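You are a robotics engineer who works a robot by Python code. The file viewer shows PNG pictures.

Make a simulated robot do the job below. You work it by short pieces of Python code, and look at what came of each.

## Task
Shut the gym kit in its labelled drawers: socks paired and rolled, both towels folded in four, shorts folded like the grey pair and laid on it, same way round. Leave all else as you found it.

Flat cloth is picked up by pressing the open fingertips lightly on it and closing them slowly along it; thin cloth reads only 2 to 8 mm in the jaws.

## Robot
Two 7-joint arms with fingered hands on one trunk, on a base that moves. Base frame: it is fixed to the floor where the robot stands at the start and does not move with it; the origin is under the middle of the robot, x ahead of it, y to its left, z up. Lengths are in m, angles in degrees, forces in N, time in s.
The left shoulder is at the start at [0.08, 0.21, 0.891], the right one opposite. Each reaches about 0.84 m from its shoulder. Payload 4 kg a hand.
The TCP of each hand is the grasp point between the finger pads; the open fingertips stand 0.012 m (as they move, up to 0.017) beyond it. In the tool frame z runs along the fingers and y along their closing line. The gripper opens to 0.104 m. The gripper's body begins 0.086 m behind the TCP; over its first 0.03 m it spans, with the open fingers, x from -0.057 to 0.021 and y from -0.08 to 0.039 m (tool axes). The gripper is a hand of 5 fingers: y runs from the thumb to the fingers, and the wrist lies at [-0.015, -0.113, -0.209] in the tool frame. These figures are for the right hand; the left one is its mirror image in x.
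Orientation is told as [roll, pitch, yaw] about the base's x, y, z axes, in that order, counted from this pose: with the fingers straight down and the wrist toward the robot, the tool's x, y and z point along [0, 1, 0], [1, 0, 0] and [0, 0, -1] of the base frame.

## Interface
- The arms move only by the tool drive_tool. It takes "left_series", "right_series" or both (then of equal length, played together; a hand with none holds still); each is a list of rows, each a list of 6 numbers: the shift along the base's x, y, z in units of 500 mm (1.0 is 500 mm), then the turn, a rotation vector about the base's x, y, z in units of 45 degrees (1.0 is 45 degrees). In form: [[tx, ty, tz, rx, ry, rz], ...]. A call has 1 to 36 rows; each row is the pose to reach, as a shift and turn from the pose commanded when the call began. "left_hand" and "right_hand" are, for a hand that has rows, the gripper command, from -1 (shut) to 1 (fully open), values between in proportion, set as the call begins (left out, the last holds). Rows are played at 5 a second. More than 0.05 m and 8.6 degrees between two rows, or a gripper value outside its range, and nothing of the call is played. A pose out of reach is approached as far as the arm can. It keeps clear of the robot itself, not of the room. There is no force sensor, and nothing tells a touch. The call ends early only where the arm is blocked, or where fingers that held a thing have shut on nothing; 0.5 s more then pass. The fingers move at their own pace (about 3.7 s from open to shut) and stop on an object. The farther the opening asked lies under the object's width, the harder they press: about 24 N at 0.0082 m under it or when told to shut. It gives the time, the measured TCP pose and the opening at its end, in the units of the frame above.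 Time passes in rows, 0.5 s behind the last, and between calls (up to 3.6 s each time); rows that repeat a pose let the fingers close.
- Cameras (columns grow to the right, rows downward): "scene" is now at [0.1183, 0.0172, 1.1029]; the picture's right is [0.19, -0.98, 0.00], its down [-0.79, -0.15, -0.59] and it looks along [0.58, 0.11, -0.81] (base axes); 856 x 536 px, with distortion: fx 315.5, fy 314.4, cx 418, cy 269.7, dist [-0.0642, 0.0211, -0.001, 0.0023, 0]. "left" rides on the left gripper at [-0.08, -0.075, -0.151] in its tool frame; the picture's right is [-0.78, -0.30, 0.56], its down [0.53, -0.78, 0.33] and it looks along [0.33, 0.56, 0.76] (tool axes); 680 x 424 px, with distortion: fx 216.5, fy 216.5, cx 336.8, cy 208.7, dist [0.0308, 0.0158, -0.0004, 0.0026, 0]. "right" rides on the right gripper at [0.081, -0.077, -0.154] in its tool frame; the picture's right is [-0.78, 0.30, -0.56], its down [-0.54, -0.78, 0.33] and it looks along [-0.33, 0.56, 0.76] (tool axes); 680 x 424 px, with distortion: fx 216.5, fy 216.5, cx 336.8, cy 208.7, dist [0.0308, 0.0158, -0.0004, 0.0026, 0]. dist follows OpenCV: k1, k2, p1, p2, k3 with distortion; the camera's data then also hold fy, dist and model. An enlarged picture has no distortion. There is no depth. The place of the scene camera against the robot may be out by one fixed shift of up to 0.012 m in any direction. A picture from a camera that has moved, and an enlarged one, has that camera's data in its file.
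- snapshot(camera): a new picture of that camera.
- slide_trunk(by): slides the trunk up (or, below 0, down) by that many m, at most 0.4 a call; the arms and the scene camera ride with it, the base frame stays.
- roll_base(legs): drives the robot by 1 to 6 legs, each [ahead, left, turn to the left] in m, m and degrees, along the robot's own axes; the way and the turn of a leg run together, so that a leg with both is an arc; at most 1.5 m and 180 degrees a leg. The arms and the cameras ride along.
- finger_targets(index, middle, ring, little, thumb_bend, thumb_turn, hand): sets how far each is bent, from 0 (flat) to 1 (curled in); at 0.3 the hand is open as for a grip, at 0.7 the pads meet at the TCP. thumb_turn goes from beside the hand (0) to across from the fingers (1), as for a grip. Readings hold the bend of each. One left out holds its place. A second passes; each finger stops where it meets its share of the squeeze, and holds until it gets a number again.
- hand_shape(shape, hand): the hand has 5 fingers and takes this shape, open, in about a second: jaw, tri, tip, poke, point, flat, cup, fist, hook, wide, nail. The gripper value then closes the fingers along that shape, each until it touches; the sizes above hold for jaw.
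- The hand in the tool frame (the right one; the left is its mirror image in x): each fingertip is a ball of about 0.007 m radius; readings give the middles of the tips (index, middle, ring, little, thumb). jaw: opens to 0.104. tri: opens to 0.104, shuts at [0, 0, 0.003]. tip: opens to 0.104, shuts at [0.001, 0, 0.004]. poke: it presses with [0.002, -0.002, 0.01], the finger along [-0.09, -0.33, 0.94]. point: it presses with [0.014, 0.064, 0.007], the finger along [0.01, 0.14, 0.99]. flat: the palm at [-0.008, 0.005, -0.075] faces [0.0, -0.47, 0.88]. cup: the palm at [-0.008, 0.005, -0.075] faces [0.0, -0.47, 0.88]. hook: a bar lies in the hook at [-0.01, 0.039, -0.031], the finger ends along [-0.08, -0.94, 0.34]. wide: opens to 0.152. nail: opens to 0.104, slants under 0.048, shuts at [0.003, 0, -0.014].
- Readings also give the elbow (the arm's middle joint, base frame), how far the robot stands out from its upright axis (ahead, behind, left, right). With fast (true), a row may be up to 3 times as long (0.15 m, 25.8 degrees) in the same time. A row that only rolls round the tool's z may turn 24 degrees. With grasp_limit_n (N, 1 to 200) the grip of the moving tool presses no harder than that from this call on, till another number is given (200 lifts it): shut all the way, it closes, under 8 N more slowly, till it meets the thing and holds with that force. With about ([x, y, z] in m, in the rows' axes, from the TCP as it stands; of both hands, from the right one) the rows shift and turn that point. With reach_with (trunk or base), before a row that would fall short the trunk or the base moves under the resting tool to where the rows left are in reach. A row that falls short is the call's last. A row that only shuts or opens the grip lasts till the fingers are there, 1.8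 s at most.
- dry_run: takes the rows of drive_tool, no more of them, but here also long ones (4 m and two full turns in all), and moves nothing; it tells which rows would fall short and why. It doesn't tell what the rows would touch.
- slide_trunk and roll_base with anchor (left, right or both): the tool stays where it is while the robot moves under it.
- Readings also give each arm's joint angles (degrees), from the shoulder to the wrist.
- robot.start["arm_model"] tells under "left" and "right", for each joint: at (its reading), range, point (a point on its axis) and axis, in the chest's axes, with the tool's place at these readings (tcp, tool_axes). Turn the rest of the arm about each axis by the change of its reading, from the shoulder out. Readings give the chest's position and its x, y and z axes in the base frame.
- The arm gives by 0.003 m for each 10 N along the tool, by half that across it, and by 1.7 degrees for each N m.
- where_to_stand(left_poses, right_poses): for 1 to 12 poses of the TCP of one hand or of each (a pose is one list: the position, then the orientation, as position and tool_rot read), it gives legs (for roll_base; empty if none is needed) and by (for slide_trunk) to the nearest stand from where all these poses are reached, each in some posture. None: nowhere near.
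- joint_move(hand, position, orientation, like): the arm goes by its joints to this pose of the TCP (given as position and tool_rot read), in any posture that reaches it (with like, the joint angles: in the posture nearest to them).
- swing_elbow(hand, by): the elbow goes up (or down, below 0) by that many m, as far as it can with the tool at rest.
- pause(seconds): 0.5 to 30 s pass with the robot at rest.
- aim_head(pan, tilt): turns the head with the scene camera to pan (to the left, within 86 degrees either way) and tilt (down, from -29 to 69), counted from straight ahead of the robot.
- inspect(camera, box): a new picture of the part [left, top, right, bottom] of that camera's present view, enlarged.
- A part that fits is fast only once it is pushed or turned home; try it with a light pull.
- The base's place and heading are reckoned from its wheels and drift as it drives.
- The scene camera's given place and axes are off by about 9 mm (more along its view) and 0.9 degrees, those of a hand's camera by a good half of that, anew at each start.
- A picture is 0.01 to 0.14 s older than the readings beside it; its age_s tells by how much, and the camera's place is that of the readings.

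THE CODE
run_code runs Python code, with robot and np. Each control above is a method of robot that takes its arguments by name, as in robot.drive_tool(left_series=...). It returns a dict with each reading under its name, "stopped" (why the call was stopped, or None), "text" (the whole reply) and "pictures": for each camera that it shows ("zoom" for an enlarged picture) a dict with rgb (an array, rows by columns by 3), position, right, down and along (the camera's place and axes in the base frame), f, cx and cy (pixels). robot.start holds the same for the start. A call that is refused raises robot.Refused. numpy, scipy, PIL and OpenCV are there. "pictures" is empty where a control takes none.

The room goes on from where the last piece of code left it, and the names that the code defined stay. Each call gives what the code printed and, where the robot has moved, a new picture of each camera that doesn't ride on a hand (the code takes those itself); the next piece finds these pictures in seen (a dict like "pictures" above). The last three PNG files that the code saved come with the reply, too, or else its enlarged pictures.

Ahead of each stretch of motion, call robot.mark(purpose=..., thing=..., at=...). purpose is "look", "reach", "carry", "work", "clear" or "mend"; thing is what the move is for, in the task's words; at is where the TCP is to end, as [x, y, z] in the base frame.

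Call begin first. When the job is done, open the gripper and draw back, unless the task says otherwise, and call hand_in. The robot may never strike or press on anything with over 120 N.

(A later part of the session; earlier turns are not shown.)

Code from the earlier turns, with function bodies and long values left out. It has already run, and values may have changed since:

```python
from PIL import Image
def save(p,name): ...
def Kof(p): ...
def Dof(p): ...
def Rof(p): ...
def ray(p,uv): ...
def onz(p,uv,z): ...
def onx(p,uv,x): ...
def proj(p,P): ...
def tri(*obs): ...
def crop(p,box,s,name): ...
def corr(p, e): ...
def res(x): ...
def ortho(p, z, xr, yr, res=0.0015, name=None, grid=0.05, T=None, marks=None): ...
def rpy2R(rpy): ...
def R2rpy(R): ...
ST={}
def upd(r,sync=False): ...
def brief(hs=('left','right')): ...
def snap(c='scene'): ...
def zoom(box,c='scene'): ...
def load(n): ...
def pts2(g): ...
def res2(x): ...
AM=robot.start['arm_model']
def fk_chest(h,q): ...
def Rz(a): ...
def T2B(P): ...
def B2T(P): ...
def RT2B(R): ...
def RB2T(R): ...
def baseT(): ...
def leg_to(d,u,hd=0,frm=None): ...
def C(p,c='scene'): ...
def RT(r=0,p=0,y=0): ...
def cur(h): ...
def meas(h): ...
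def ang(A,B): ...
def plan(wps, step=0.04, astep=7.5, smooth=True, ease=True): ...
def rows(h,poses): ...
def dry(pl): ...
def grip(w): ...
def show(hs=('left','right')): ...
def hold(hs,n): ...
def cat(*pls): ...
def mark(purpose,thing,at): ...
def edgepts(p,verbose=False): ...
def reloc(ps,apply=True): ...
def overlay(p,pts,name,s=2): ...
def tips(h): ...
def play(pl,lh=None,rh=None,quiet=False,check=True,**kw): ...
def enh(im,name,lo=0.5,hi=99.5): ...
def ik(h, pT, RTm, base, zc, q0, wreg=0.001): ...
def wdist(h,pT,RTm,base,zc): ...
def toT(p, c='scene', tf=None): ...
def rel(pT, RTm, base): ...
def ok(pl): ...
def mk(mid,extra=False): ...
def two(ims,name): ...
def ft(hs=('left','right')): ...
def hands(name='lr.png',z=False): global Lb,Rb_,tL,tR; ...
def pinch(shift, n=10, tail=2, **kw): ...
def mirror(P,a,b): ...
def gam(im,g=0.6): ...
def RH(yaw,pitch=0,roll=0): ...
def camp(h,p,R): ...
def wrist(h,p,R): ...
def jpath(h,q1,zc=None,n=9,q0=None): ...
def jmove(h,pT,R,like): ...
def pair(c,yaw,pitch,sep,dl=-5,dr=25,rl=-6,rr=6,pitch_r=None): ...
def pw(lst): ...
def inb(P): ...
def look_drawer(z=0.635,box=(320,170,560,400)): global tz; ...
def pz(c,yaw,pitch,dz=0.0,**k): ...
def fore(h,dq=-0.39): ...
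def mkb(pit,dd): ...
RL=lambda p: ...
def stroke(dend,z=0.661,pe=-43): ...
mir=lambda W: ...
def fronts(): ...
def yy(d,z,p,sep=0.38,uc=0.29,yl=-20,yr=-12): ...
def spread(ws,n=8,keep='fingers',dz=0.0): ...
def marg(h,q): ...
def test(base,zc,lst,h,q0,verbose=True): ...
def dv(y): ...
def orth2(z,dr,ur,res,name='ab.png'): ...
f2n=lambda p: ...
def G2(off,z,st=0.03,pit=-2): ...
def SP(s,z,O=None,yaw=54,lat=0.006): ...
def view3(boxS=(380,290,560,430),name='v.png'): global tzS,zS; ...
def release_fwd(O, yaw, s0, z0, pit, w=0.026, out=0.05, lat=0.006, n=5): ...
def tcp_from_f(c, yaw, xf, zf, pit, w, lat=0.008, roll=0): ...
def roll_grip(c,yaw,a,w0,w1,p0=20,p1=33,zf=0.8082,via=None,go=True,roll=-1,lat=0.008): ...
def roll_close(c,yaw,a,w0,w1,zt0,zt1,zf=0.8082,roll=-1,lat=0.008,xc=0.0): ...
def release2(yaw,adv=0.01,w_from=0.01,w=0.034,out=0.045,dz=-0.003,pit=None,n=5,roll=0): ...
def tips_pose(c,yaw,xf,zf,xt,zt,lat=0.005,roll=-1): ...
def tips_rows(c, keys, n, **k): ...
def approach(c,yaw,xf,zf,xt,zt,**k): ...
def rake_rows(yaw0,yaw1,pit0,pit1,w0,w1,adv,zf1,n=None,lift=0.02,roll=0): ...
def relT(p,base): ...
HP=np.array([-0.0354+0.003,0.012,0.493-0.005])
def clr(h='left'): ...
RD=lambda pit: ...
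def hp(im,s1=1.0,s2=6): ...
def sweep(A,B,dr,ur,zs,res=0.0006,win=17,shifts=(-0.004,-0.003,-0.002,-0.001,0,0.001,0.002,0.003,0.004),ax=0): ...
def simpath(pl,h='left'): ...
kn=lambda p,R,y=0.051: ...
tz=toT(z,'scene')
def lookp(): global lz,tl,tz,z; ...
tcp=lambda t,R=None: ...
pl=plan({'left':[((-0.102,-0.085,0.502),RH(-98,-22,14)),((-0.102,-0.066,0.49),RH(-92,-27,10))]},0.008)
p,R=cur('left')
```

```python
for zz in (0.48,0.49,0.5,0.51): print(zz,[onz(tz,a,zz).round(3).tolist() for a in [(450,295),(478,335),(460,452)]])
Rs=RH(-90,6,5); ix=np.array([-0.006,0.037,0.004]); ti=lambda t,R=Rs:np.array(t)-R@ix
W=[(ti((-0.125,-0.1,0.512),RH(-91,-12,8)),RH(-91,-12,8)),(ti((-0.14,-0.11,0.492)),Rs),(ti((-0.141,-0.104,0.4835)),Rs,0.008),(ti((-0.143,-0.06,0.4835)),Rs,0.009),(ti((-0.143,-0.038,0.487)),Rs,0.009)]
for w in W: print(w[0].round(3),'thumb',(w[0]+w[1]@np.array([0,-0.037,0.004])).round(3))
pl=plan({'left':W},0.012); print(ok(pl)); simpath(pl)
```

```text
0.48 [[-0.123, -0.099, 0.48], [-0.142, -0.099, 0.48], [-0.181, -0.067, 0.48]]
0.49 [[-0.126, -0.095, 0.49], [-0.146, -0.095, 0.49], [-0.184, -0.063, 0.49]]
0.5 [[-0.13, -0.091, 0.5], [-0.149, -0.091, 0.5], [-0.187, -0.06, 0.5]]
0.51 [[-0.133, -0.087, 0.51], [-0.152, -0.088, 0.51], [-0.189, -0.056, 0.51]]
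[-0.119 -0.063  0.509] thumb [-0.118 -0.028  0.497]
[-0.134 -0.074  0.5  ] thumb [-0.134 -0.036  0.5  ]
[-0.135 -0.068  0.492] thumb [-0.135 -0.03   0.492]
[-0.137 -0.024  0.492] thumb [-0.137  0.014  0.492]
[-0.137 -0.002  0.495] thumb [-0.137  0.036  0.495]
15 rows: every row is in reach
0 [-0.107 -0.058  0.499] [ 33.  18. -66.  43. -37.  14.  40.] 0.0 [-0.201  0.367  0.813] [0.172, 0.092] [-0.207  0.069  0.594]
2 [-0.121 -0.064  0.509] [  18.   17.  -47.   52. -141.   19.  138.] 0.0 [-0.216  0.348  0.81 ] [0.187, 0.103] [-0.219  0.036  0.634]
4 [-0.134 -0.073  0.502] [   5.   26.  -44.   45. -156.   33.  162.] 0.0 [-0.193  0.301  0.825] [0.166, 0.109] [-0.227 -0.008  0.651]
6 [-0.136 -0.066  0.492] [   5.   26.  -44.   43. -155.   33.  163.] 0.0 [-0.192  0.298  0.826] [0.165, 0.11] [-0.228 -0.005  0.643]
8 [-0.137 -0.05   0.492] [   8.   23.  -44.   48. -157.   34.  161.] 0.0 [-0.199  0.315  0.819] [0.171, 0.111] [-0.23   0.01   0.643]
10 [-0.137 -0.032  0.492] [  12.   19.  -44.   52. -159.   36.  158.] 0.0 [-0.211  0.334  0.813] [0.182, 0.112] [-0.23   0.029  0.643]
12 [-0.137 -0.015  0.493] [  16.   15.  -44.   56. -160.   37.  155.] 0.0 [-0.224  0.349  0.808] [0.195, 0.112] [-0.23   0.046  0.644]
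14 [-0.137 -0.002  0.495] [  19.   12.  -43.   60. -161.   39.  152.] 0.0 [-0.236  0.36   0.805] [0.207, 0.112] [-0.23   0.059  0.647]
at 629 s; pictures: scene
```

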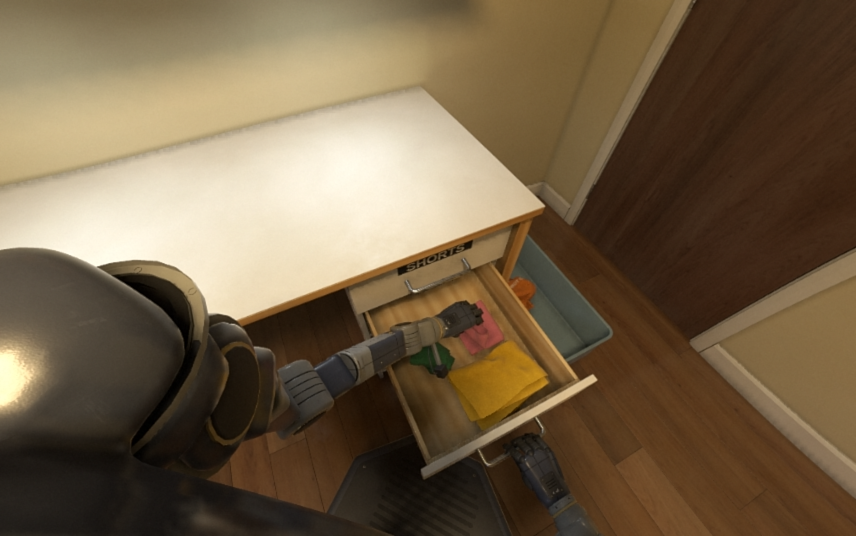

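```python
Rs=RH(-88,0,4); ix=np.array([-0.006,0.036,0.004]); ti=lambda t,R=None:np.array(t)-(Rs if R is None else R)@ix
Rh=RH(-90,-16,8)
W=[(ti((-0.118,-0.1,0.513),Rh),Rh),(ti((-0.138,-0.112,0.495)),Rs),(ti((-0.141,-0.107,0.484)),Rs,0.008),(ti((-0.144,-0.062,0.484)),Rs,0.009),(ti((-0.144,-0.04,0.492)),Rs,0.009)]
mark('mend','pink towel',tuple(W[-1][0]))
pl=plan({'left':W},0.012); print(ok(pl)); play(pl,lh=0.058); clr(); ft(['left']); lookp()
```

```text
15 rows: every row is in reach
MSG ["left joints allow a turn about the tool's z of: [90.0, -130.0]"]
left t 632.2 T [-0.1402 -0.003   0.4964] [  4.1  -0.1 -88. ] err mm [-0.6  0.8 -0. ] w 0.0555 q [29.8, 50.5, -129.8, 62.7, -2.0, -19.2, 77.4] elbowT [-0.052  0.304  0.919] chest z 1.1002
elbow [-0.052  0.304  0.919] wrist [-0.143  0.109  0.706] axis-to-table [0.121, 0.068]
left tips [[-0.1444, -0.0395, 0.4918], [-0.1275, -0.0384, 0.4929], [-0.1115, -0.0403, 0.4986], [-0.0965, -0.0407, 0.5126], [-0.141, 0.0332, 0.4924]] bend [0.48, 0.48, 0.48, 0.48, 0.5, 1.0]
at 632 s; pictures: scene, l.png, z.png, o.png
```

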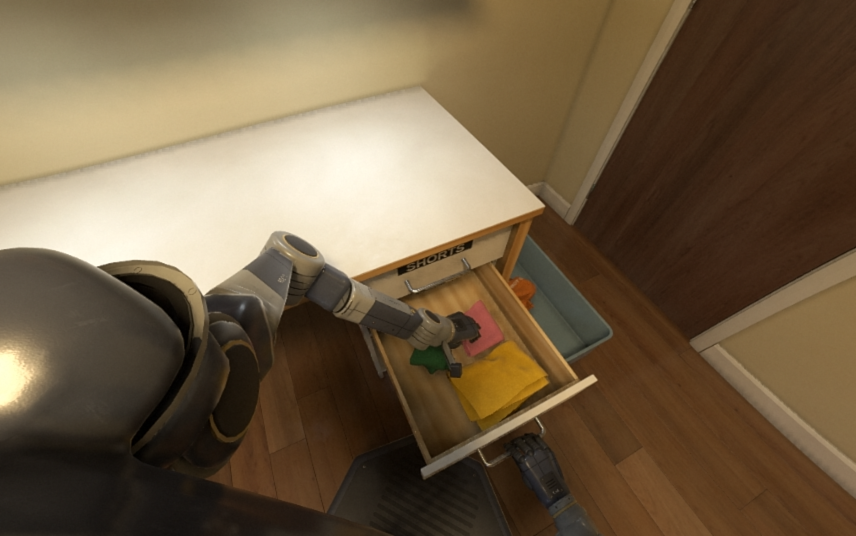

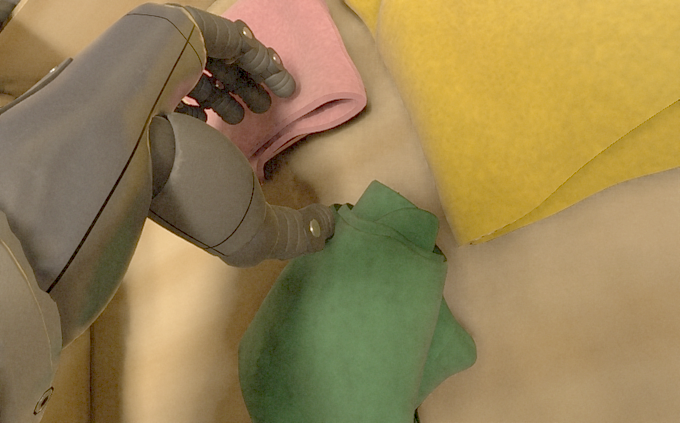

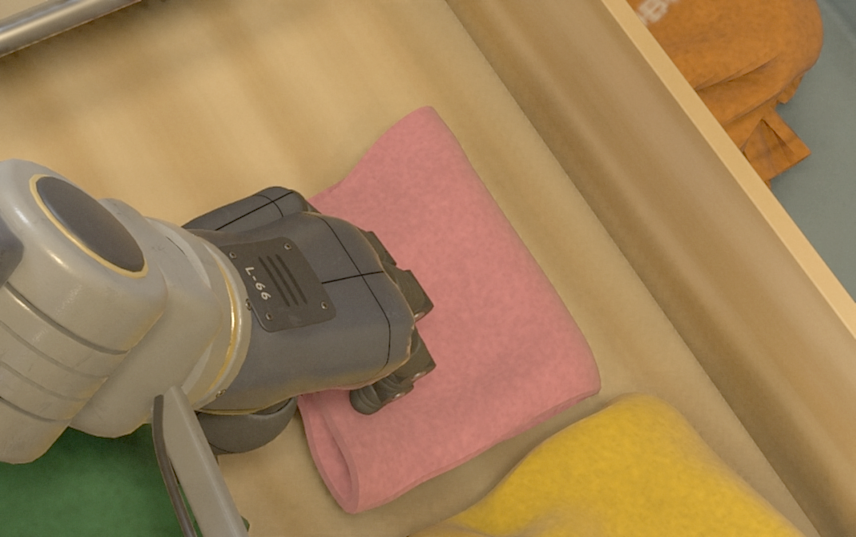

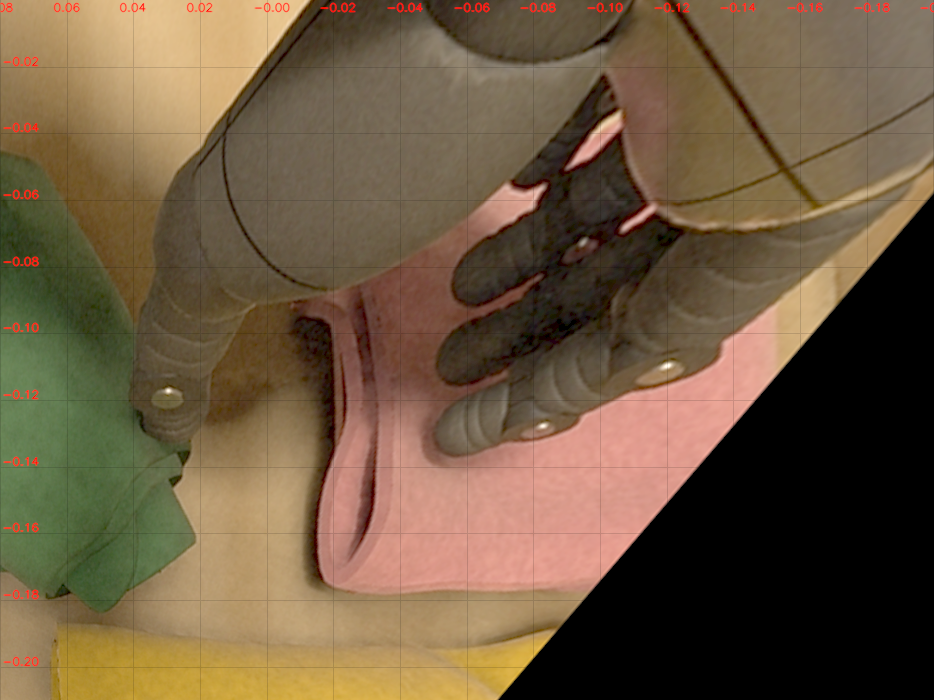

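```python
mark('clear','pink towel',(-0.17,0.06,0.70))
pl=plan({'left':[((-0.15,-0.003,0.55),RH(-88,0,6),0.018),((-0.17,0.06,0.70),RH(-88,-2,4))]},0.03)
print(ok(pl)); simpath(pl); play(pl); clr()
z=zoom([440,285,520,360]); Image.fromarray(gam(z['rgb'],0.65)).save('z.png'); tz=toT(z,'scene')
lz=zoom([280,100,520,330],'left'); Image.fromarray(gam(lz['rgb'],0.6)).save('l.png'); tl=toT(lz,'left')
ortho(tz,0.462,(-0.21,0.0),(-0.2,0.08),0.0003,'o.png',0.02); Image.fromarray(gam(np.array(Image.open('o.png')),0.6)).save('o.png')
```

```text
10 rows: every row is in reach
0 [-0.141 -0.004  0.504] [  29.   52. -130.   63.    0.  -20.   77.] 0.0 [-0.052  0.3    0.927] [0.129, 0.072] [-0.235  0.069  0.65 ]
2 [-0.148 -0.003  0.537] [  30.   57. -132.   72.    3.  -26.   76.] 0.0 [-0.038  0.299  0.948] [0.148, 0.083] [-0.245  0.069  0.68 ]
4 [-0.154  0.001  0.577] [  32.   63. -132.   82.    6.  -31.   76.] 0.0 [-0.022  0.303  0.975] [0.175, 0.099] [-0.251  0.075  0.72 ]
6 [-0.161  0.021  0.626] [  37.   69. -133.   95.    8.  -35.   76.] 0.0 [-0.005  0.322  1.007] [0.207, 0.124] [-0.256  0.096  0.769]
8 [-0.168  0.051  0.683] [  43.   77. -133.  109.   10.  -39.   76.] 0.0 [0.009 0.351 1.047] [0.247, 0.161] [-0.262  0.128  0.826]
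9 [-0.17  0.06  0.7 ] [  45.   80. -133.  113.   11.  -40.   76.] 0.0 [0.012 0.36  1.06 ] [0.26, 0.174] [-0.263  0.138  0.843]
MSG ["left joints allow a turn about the tool's z of: [330.0, -120.0]"]
left t 634.7 T [-0.1702  0.061   0.7003] [  4.2  -2.2 -87.8] err mm [-0.2  1.   0.3] w 0.0555 q [44.6, 79.5, -133.4, 114.5, 9.3, -41.5, 77.9] elbowT [0.015 0.358 1.059] chest z 1.0998
elbow [0.015 0.358 1.059] wrist [-0.174  0.18   0.905] axis-to-table [0.259, 0.173]
at 635 s; pictures: scene, z.png, l.png, o.png
```

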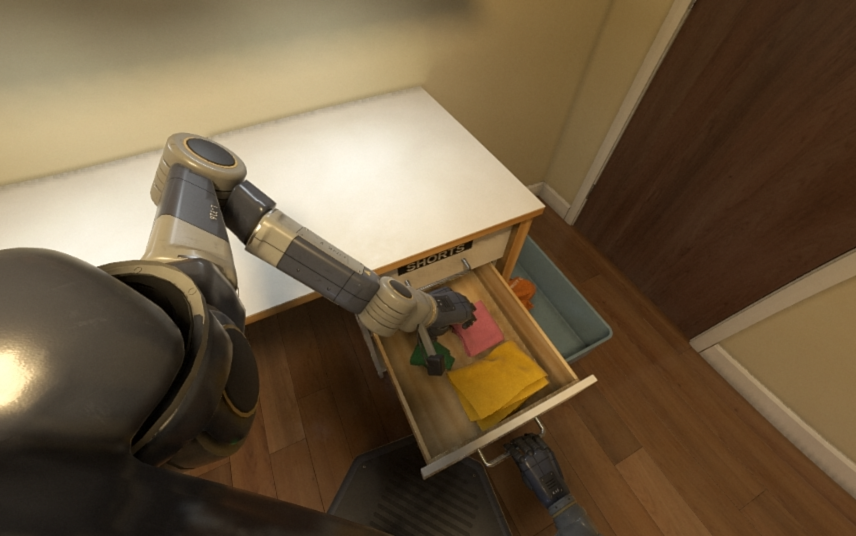

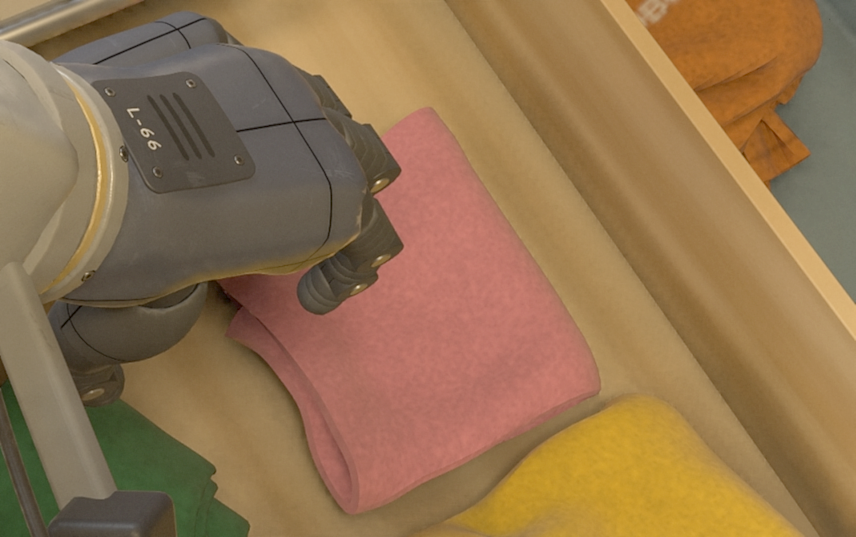

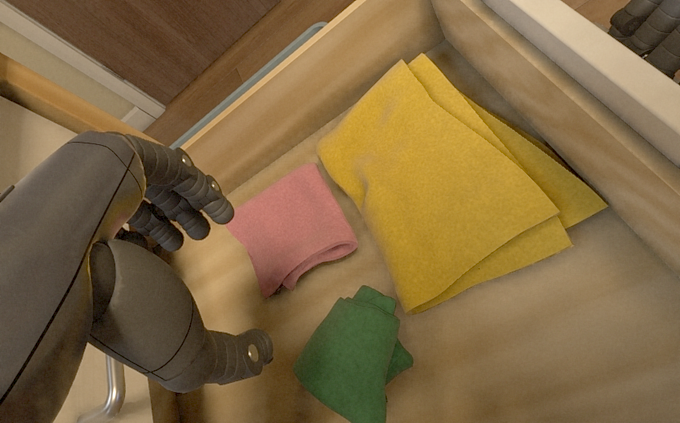

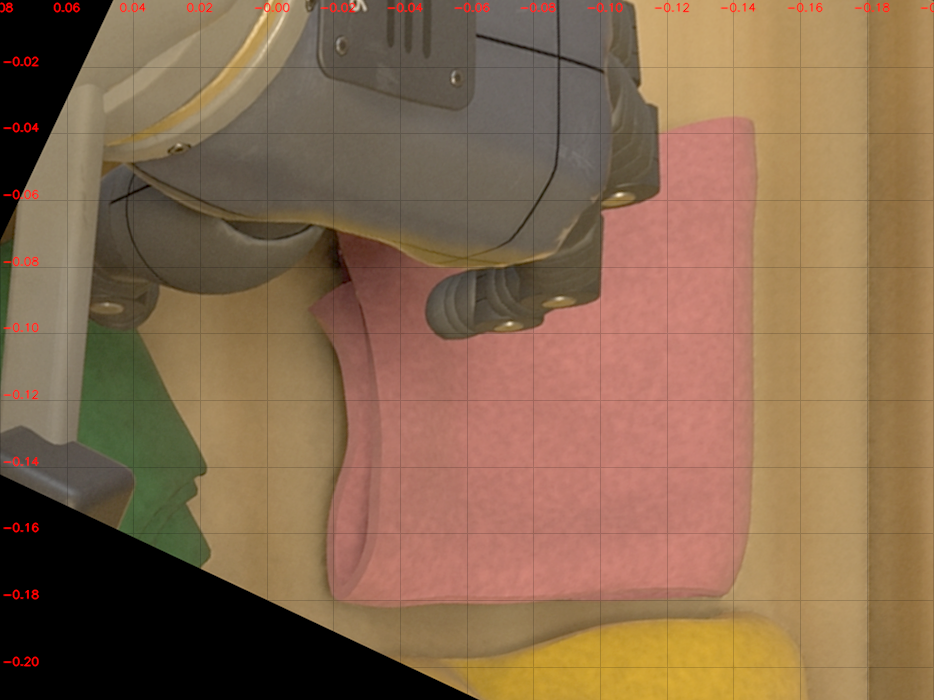

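```python
lz=zoom([345,180,425,270],'left'); Image.fromarray(gam(lz['rgb'],0.5)).save('l.png'); tl=toT(lz,'left')
ortho(tl,0.462,(-0.21,0.0),(-0.2,0.08),0.0003,'o.png',0.02); Image.fromarray(gam(np.array(Image.open('o.png')),0.5)).save('o.png')
lz3=zoom([365,245,450,345],'left'); Image.fromarray(gam(lz3['rgb'],0.5)).save('l2.png')
```

```text
at 635 s; pictures: l.png, o.png, l2.png
```

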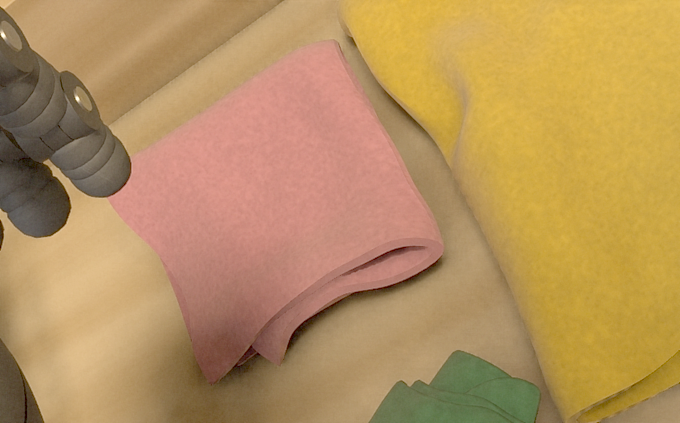

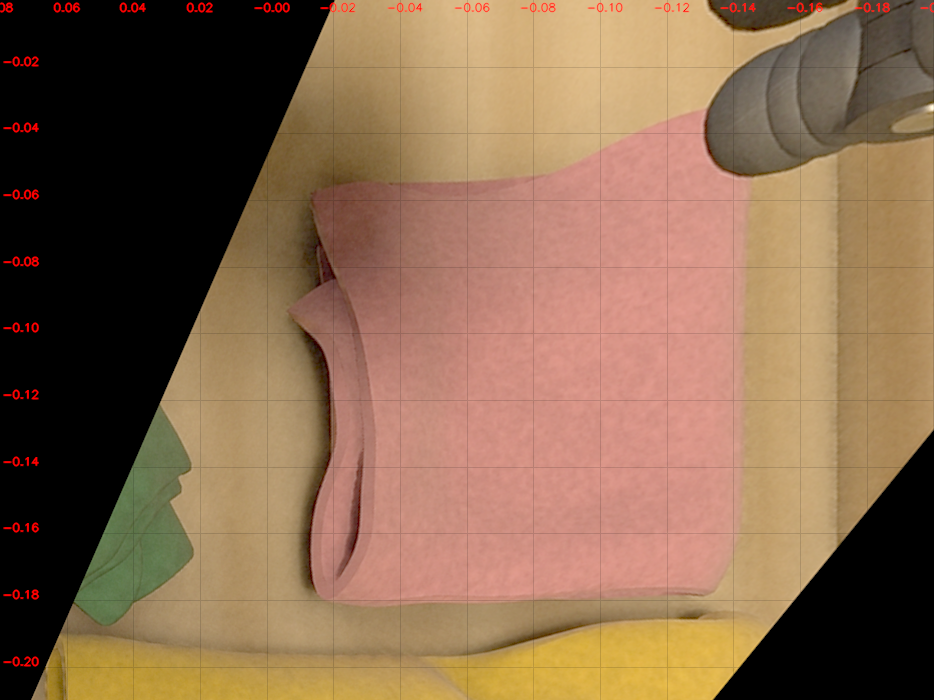

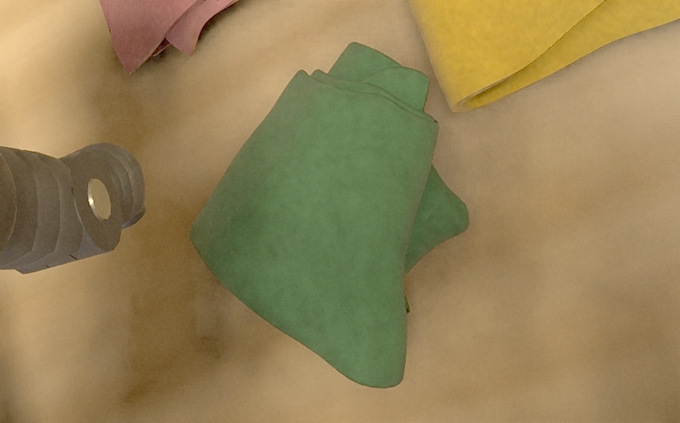

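```python
p,R=cur('right'); print(p,HP,R2rpy(R))
b=baseT()
for zc in (1.10,1.05,1.03,1.02,1.01,1.0): print(zc,wdist('right',HP+np.array([0.004,0,-0.003]),R,b,zc),wdist('right',p,R,b,zc),wdist('left',*cur('left'),b,zc))
pl=plan({'right':[(HP+np.array([0,0,-0.003]),R)]},0.02); print(ok(pl))
q=np.array(ST['right_joint angles'])
for dd in (-0.4156,-0.3,-0.2,-0.1,-0.03):
    q,e,el=ik('right',(dd,0.012,0.485),R,b,1.01,q); print(dd,q,e,el)
print(AM['right']['range'])
```

```text
[-0.4156  0.0122  0.4842] [-0.0324  0.012   0.488 ] [ -0.4    -39.9      0.4206]
1.1 0.648 0.54 0.297
1.05 0.608 0.491 0.267
1.03 0.592 0.472 0.257
1.02 0.584 0.462 0.252
1.01 0.577 0.452 0.248
1.0 0.569 0.443 0.244
21 rows: right hand would fall short: row 17, 18, 19, 20, 21 (row 17: joint 4 at its end (1 is at the shoulder); short by 0.018 m and 0.0 degrees; the last pose is in reach with the trunk moved by -0.1 m; with reach_with the robot looks fo
-0.4156 [ -20.  -31.   23.   75.  116.  -60. -132.] 0.0 [-0.753  0.199  0.762]
-0.3 [ -22.  -19.   12.   73.  115.  -44. -129.] 0.0 [-0.711  0.166  0.733]
-0.2 [ -26.   -5.    5.   64.  118.  -33. -129.] 0.0 [-0.652  0.128  0.713]
-0.1 [ -33.   12.    6.   47.  126.  -27. -136.] 0.0 [-0.568  0.096  0.712]
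-0.03 [ -37.   28.   11.   26.  132.  -29. -147.] 0.0 [-0.489  0.083  0.736]
[[-107.0, 107.0], [-66.0, 124.0], [-147.0, 147.0], [2.0, 147.0], [-164.0, 164.0], [-115.0, 115.0], [-172.0, 172.0]]
at 635 s; pictures: scene
```

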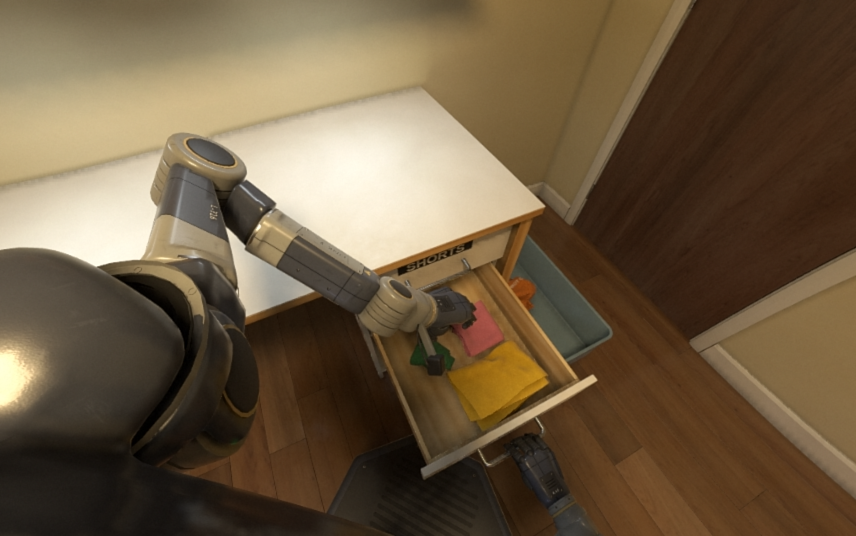

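```python
mark('work','socks and towels drawer',tuple(HP+np.array([0,0,-0.003])))
keep={h:cur(h) for h in ('left','right')}
r=robot.slide_trunk(by=-0.09,anchor='both'); upd(r,True); print(r['stopped'],[l for l in r['text'].split('\n') if 'short' in l or 'anchor' in l]); show(); clr()
p,R=cur('right'); R=keep['right'][1]
pl=plan({'right':[((-0.07,0.012,0.4845),R),((-0.043,0.012,0.4845),R,0.009)]},0.022); print(ok(pl))
```

```text
None []
left t 636.6 T [-0.1703  0.0611  0.7007] [  4.2  -2.2 -87.9] err mm [0. 0. 0.] w 0.0555 q [43.8, 98.0, -124.4, 125.2, 27.1, -41.1, 77.2] elbowT [0.013 0.356 1.064] chest z 1.0109
right t 636.6 T [-0.4143  0.0125  0.4813] [ -0.2 -39.9   0.5] err mm [0. 0. 0.] w 0.0 q [-20.3, -31.1, 23.3, 73.9, 116.6, -61.1, -133.6] elbowT [-0.75   0.197  0.764] chest z 1.0109
elbow [0.013 0.356 1.064] wrist [-0.175  0.182  0.906] axis-to-table [0.253, 0.175]
20 rows: every row is in reach
at 637 s; pictures: scene
```

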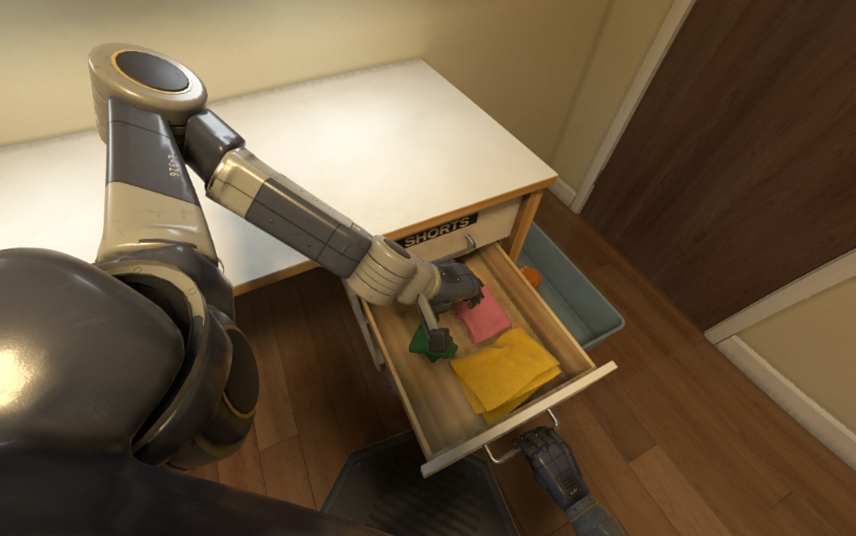

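```python
p,R=cur('right')
pl=plan({'right':[((-0.075,0.0122,p[2]+0.0005),R),((-0.042,0.012,p[2]+0.0005),R,0.009)]},0.02); print(ok(pl)); play(pl); ft(['right'])
r_=snap('right'); Image.fromarray(gam(r_['rgb'])).resize((1020,636)).save('r.png')
l_=snap('left'); Image.fromarray(gam(l_['rgb'])).resize((1020,636)).save('l.png')
```

```text
22 rows: every row is in reach
MSG ["right joints allow a turn about the tool's z of: [90.0, -90.0]"]
right t 641.4 T [-0.0425  0.0123  0.4812] [ -0.3 -39.9   0.5] err mm [-0.5  0.3 -0.6] w 0.0 q [-33.7, 23.2, 2.1, 31.6, 138.2, -27.7, -147.1] elbowT [-0.509  0.077  0.727] chest z 1.0101
right tips [[-0.0356, 0.0203, 0.4827], [-0.0442, 0.001, 0.4796], [-0.039, -0.0143, 0.4823], [-0.0381, -0.0291, 0.5026], [-0.042, 0.0125, 0.4814]] bend [0.71, 0.73, 0.71, 0.65, 0.7, 1.0]
at 641 s; pictures: scene, r.png, l.png
```

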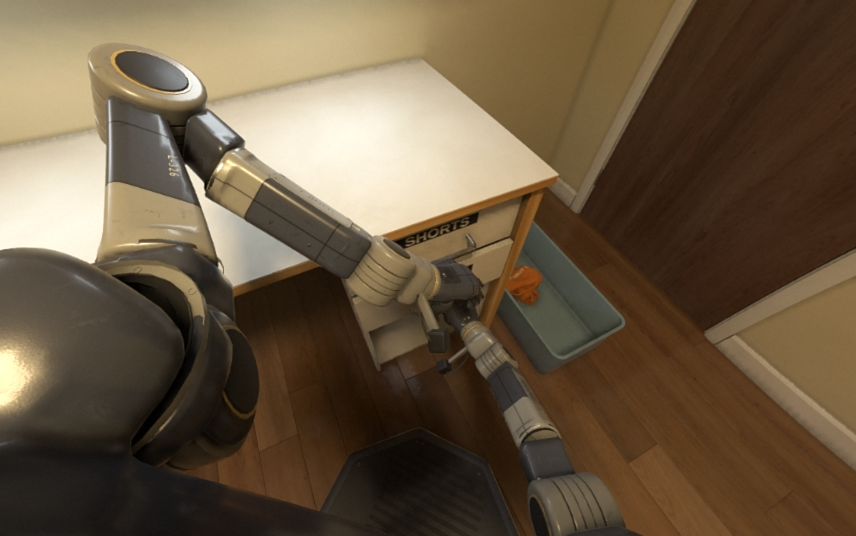

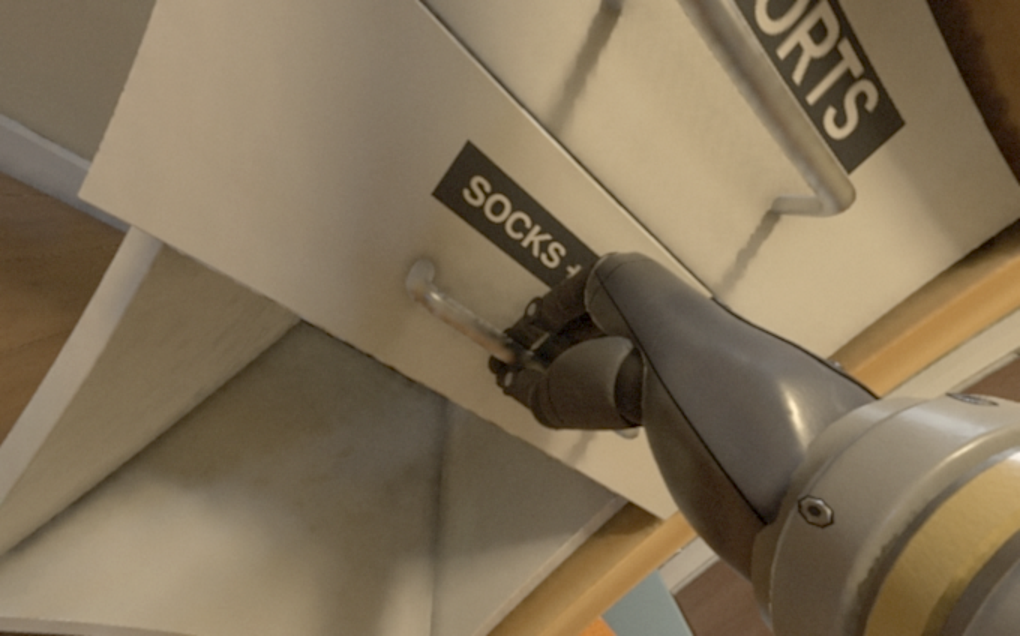

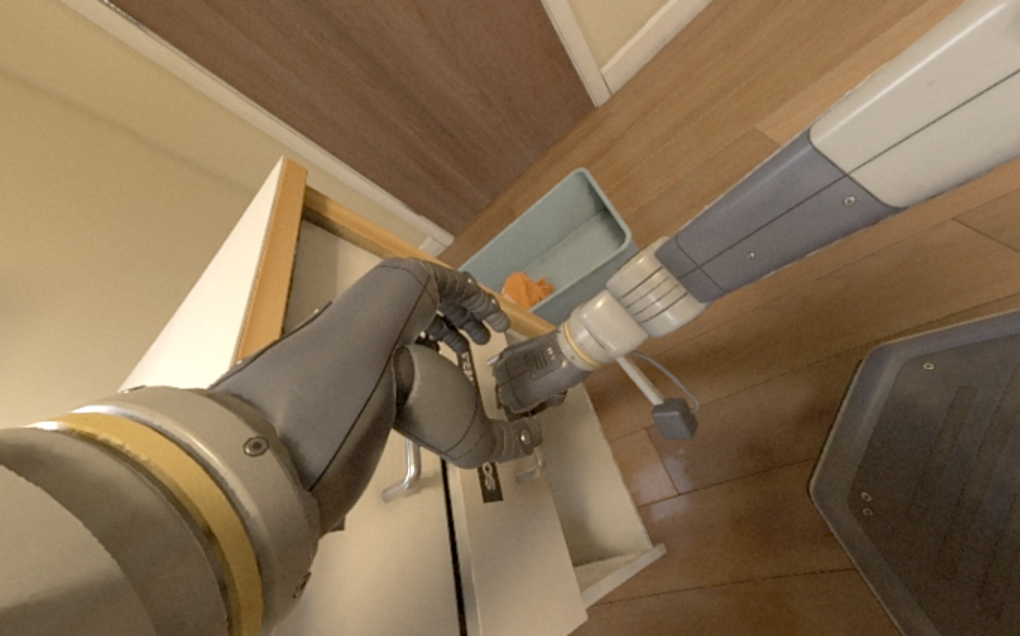

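```python
def gapview(name):
    zz=zoom([275,300,400,424],'left'); return zz
g0=gapview('g0')
p,R=cur('right')
pl={'right':[(np.array([d_,p[1],p[2]]),R) for d_ in (-0.038,-0.0345,-0.0315,-0.029,-0.029)]}
print(ok(pl)); play(pl); ft(['right'])
g1=gapview('g1'); two([gam(g0['rgb']),gam(g1['rgb'])],'l.png')
r_=snap('right'); Image.fromarray(gam(r_['rgb'])).resize((1020,636)).save('r.png')
```

```text
5 rows: every row is in reach
MSG ["right joints allow a turn about the tool's z of: [80.0, -60.0]"]
right t 642.5 T [-0.0303  0.0123  0.4811] [ -0.3 -39.9   0.4] err mm [-1.3  0.3 -0.7] w 0.0 q [-34.7, 26.4, 3.6, 27.2, 139.3, -28.5, -149.2] elbowT [-0.494  0.075  0.733] chest z 1.0101
right tips [[-0.0233, 0.0203, 0.4826], [-0.032, 0.001, 0.4795], [-0.0268, -0.0143, 0.4822], [-0.0259, -0.0291, 0.5025], [-0.0277, 0.0125, 0.4817]] bend [0.71, 0.73, 0.71, 0.65, 0.7, 1.0]
at 643 s; pictures: scene, l.png, r.png
```

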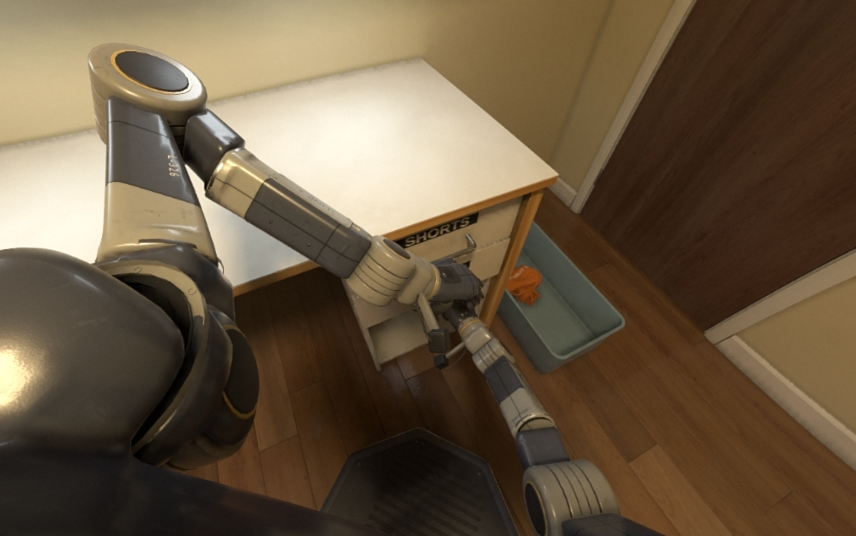

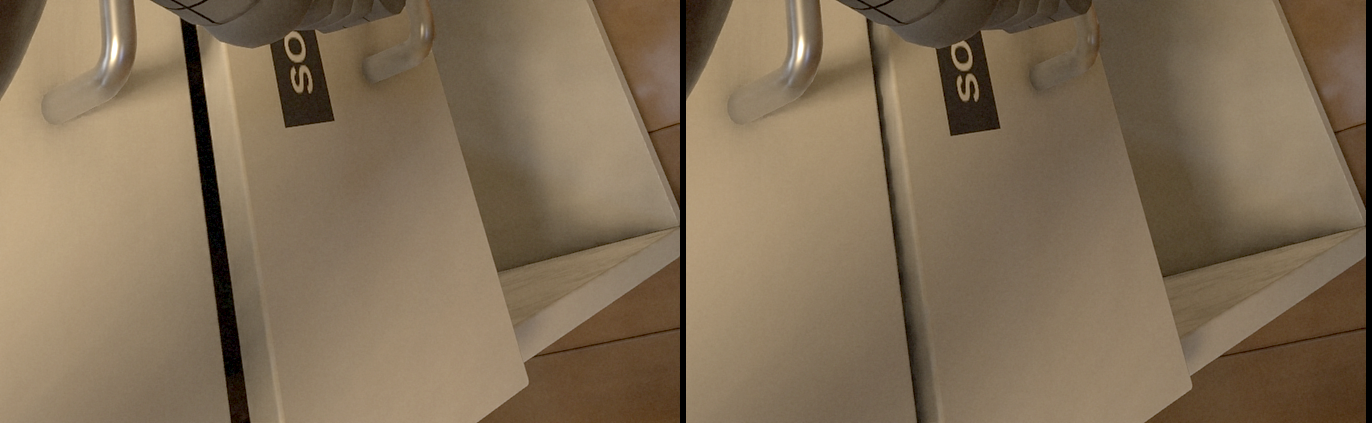

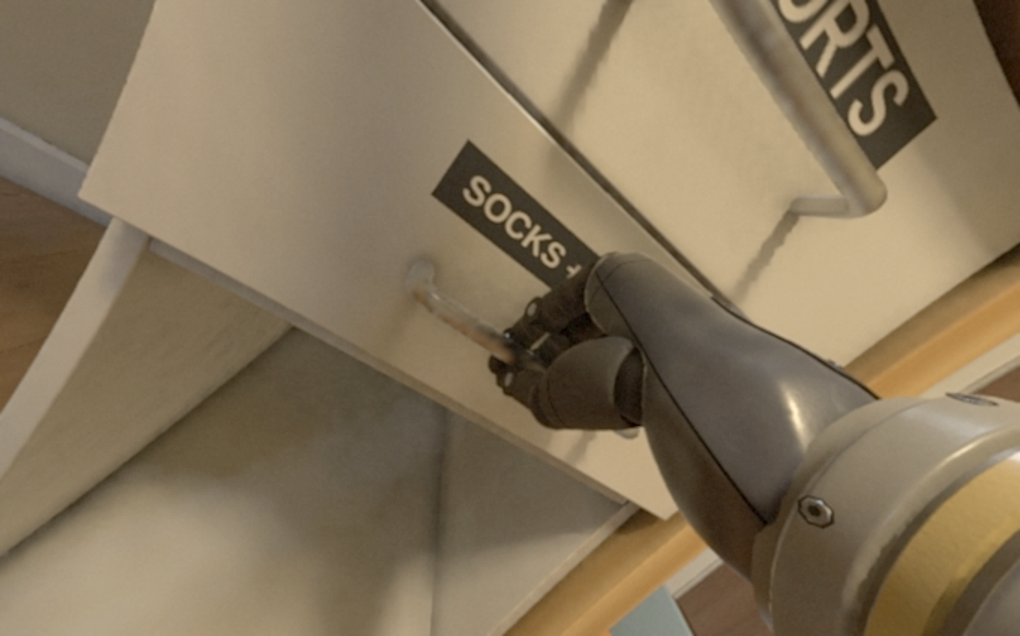

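```python
p,R=cur('right')
pl={'right':[(np.array([d_,p[1],p[2]]),R) for d_ in (-0.026,-0.0235,-0.0215,-0.0215)]}
print(ok(pl)); play(pl); ft(['right'])
g2=gapview('g2'); two([gam(g1['rgb']),gam(g2['rgb'])],'l.png')
z=zoom([335,225,535,375]); Image.fromarray(gam(z['rgb'],0.7)).save('z.png')
```

```text
4 rows: every row is in reach
MSG ["right joints allow a turn about the tool's z of: [70.0, -50.0]"]
right t 643.6 T [-0.0245  0.0124  0.481 ] [ -0.3 -40.    0.4] err mm [-3.   0.4 -0.8] w 0.0 q [-36.6, 28.3, 9.1, 24.1, 136.1, -29.8, -150.0] elbowT [-0.483  0.079  0.738] chest z 1.0108
right tips [[-0.019, 0.0207, 0.482], [-0.0262, 0.0011, 0.4794], [-0.021, -0.0143, 0.4821], [-0.0202, -0.029, 0.5024], [-0.023, 0.0119, 0.4809]] bend [0.71, 0.73, 0.71, 0.65, 0.7, 1.0]
at 644 s; pictures: scene, l.png, z.png
```

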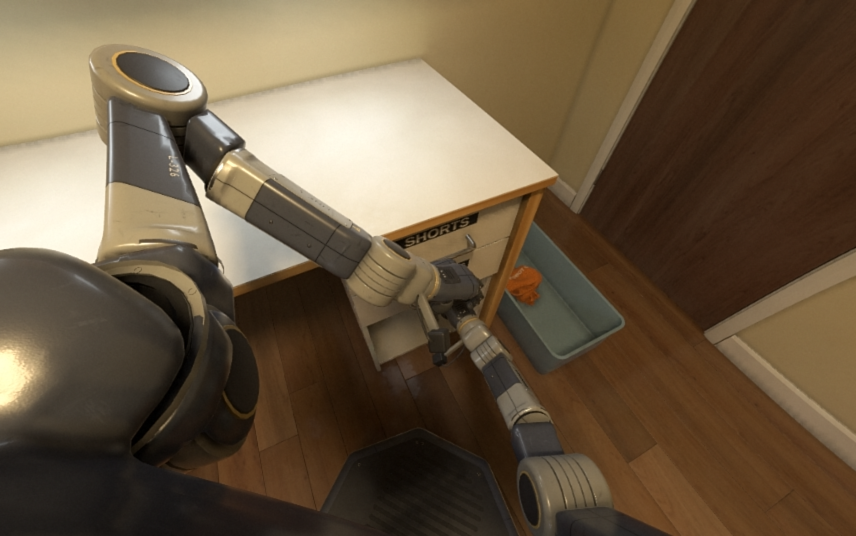

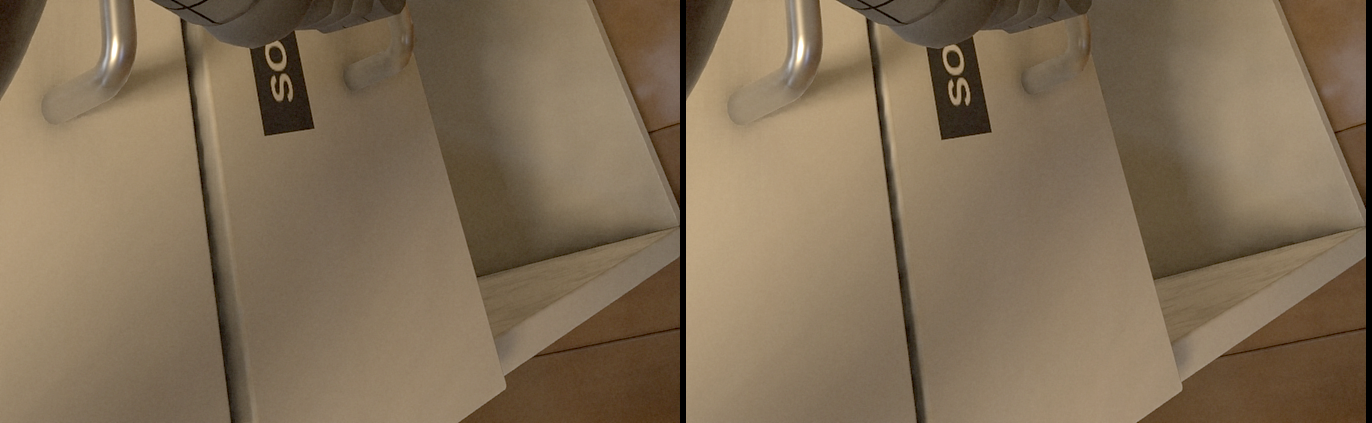

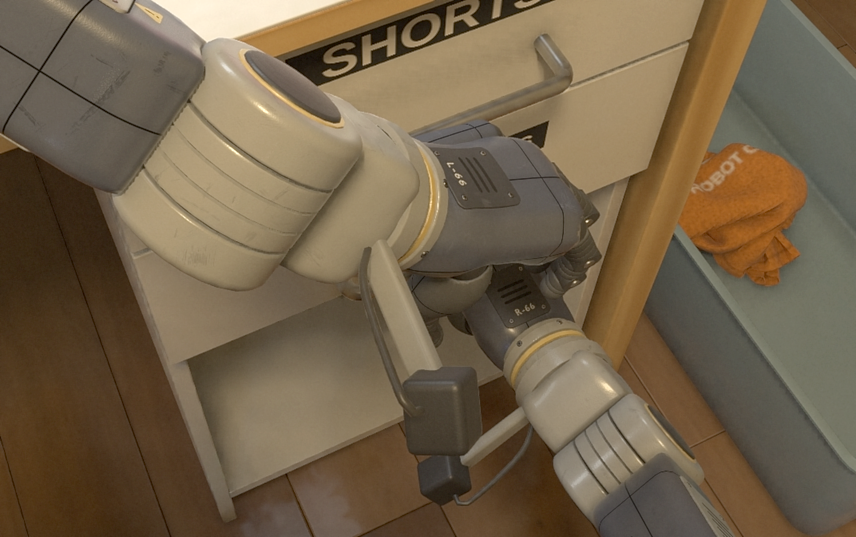

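```python
p,R=cur('right'); pL,RL=cur('left')
mark('clear','socks and towels drawer',(-0.24,-0.06,0.55))
p1=p+np.array([-0.003,0,0])
play({'right':[(p+(p1-p)*min(1,(i+1)/3),R) for i in range(6)]},rh=0.034,quiet=True); ft(['right'])
zt=R[:,2]
pl=plan({'right':[(p1-zt*0.045,R,0.012)]},0.012); print(ok(pl)); play(pl,quiet=True)
g3=gapview('g3'); two([gam(g2['rgb']),gam(g3['rgb'])],'l.png')
r_=snap('right'); Image.fromarray(gam(r_['rgb'])).resize((1020,636)).save('r.png')
pl=plan({'right':[((-0.13,0.0,0.53),R),((-0.25,-0.05,0.55),R)],'left':[((-0.195,0.045,0.725),RL),((-0.24,0.03,0.76),RL)]},0.028)
print(ok(pl))
```

```text
MSG ["right joints allow a turn about the tool's z of: [80.0, -50.0]"]
right tips [[-0.0049, 0.0175, 0.4966], [-0.0083, 0.0008, 0.4953], [-0.0083, -0.0146, 0.4999], [-0.0137, -0.0309, 0.5111], [-0.0439, 0.012, 0.4653]] bend [0.57, 0.58, 0.57, 0.57, 0.57, 1.0]
5 rows: every row is in reach
MSG ["right joints allow a turn about the tool's z of: [20.0, -140.0]"]
9 rows: every row is in reach
at 647 s; pictures: scene, l.png, r.png
```

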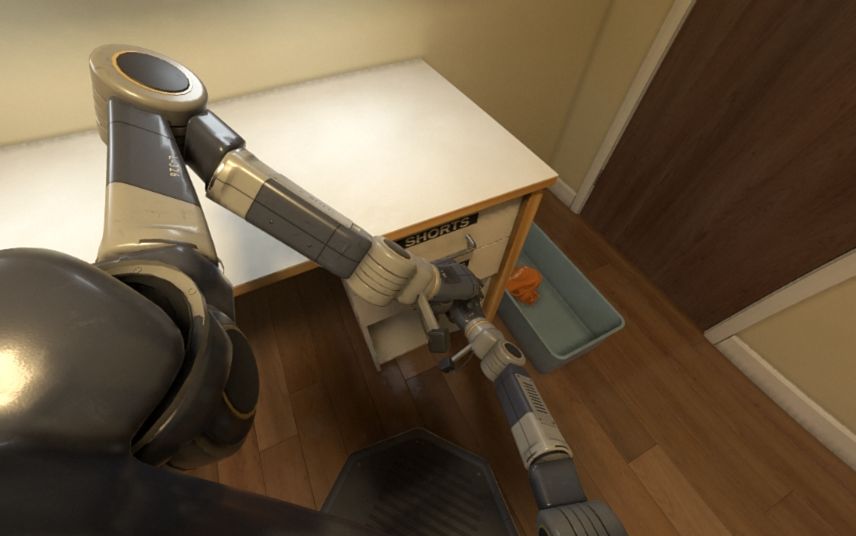

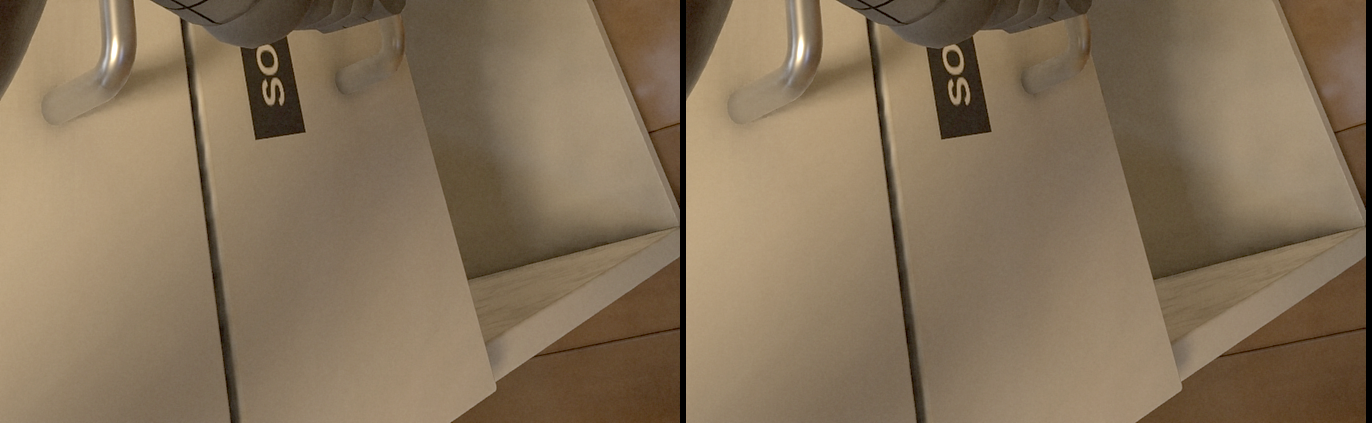

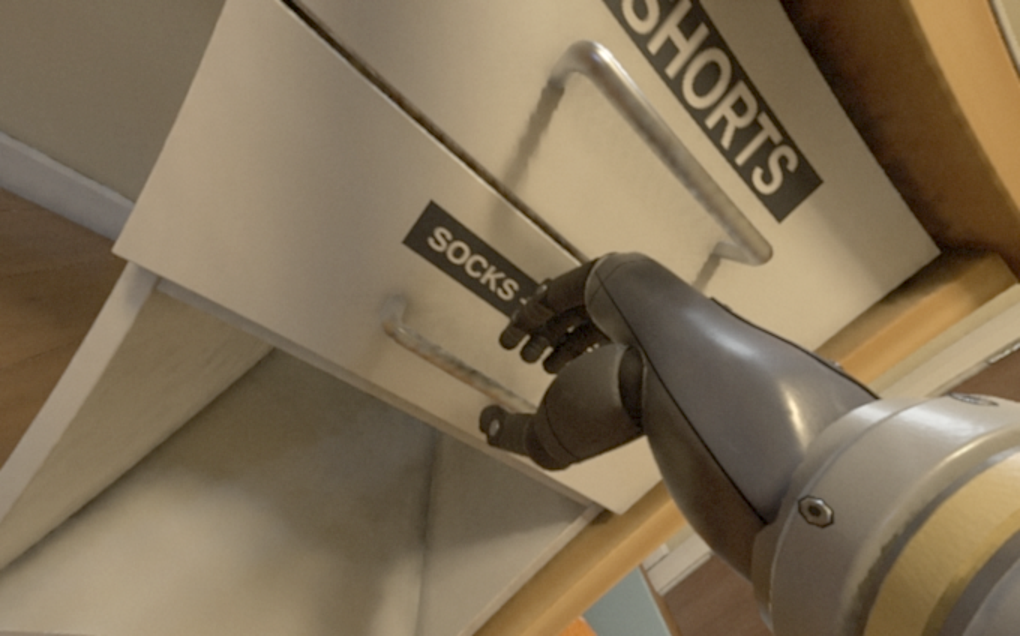

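```python
mark('clear','socks and towels drawer',(-0.25,-0.05,0.55))
play(pl,lh=0.104,rh=0.104); clr()
r_=snap('right'); Image.fromarray(gam(r_['rgb'],0.7)).resize((1020,636)).save('r.png')
l_=snap('left'); Image.fromarray(gam(l_['rgb'],0.8)).resize((1020,636)).save('l.png')
z=zoom([320,195,560,375]); Image.fromarray(gam(z['rgb'],0.7)).save('z.png')
```

```text
MSG ["left joints allow a turn about the tool's z of: [0.0, -110.0]", "right joints allow a turn about the tool's z of: [40.0, -130.0]"]
right t 649.6 T [-0.2513 -0.0499  0.5532] [ -0.3 -39.9   0.4] err mm [-1.3  0.1  3.2] w 0.103 q [-11.2, -10.9, 9.9, 81.9, 91.3, -47.8, -104.1] elbowT [-0.662  0.155  0.72 ] chest z 1.0105
left t 649.6 T [-0.24    0.0299  0.7589] [  4.2  -2.2 -87.8] err mm [ 0.  -0.1 -1.1] w 0.0959 q [27.9, 105.9, -111.8, 127.7, 44.5, -53.8, 82.6] elbowT [-0.01   0.281  1.1  ] chest z 1.0105
elbow [-0.01   0.281  1.1  ] wrist [-0.245  0.151  0.965] axis-to-table [0.279, 0.251]
at 651 s; pictures: scene, r.png, l.png, z.png
```

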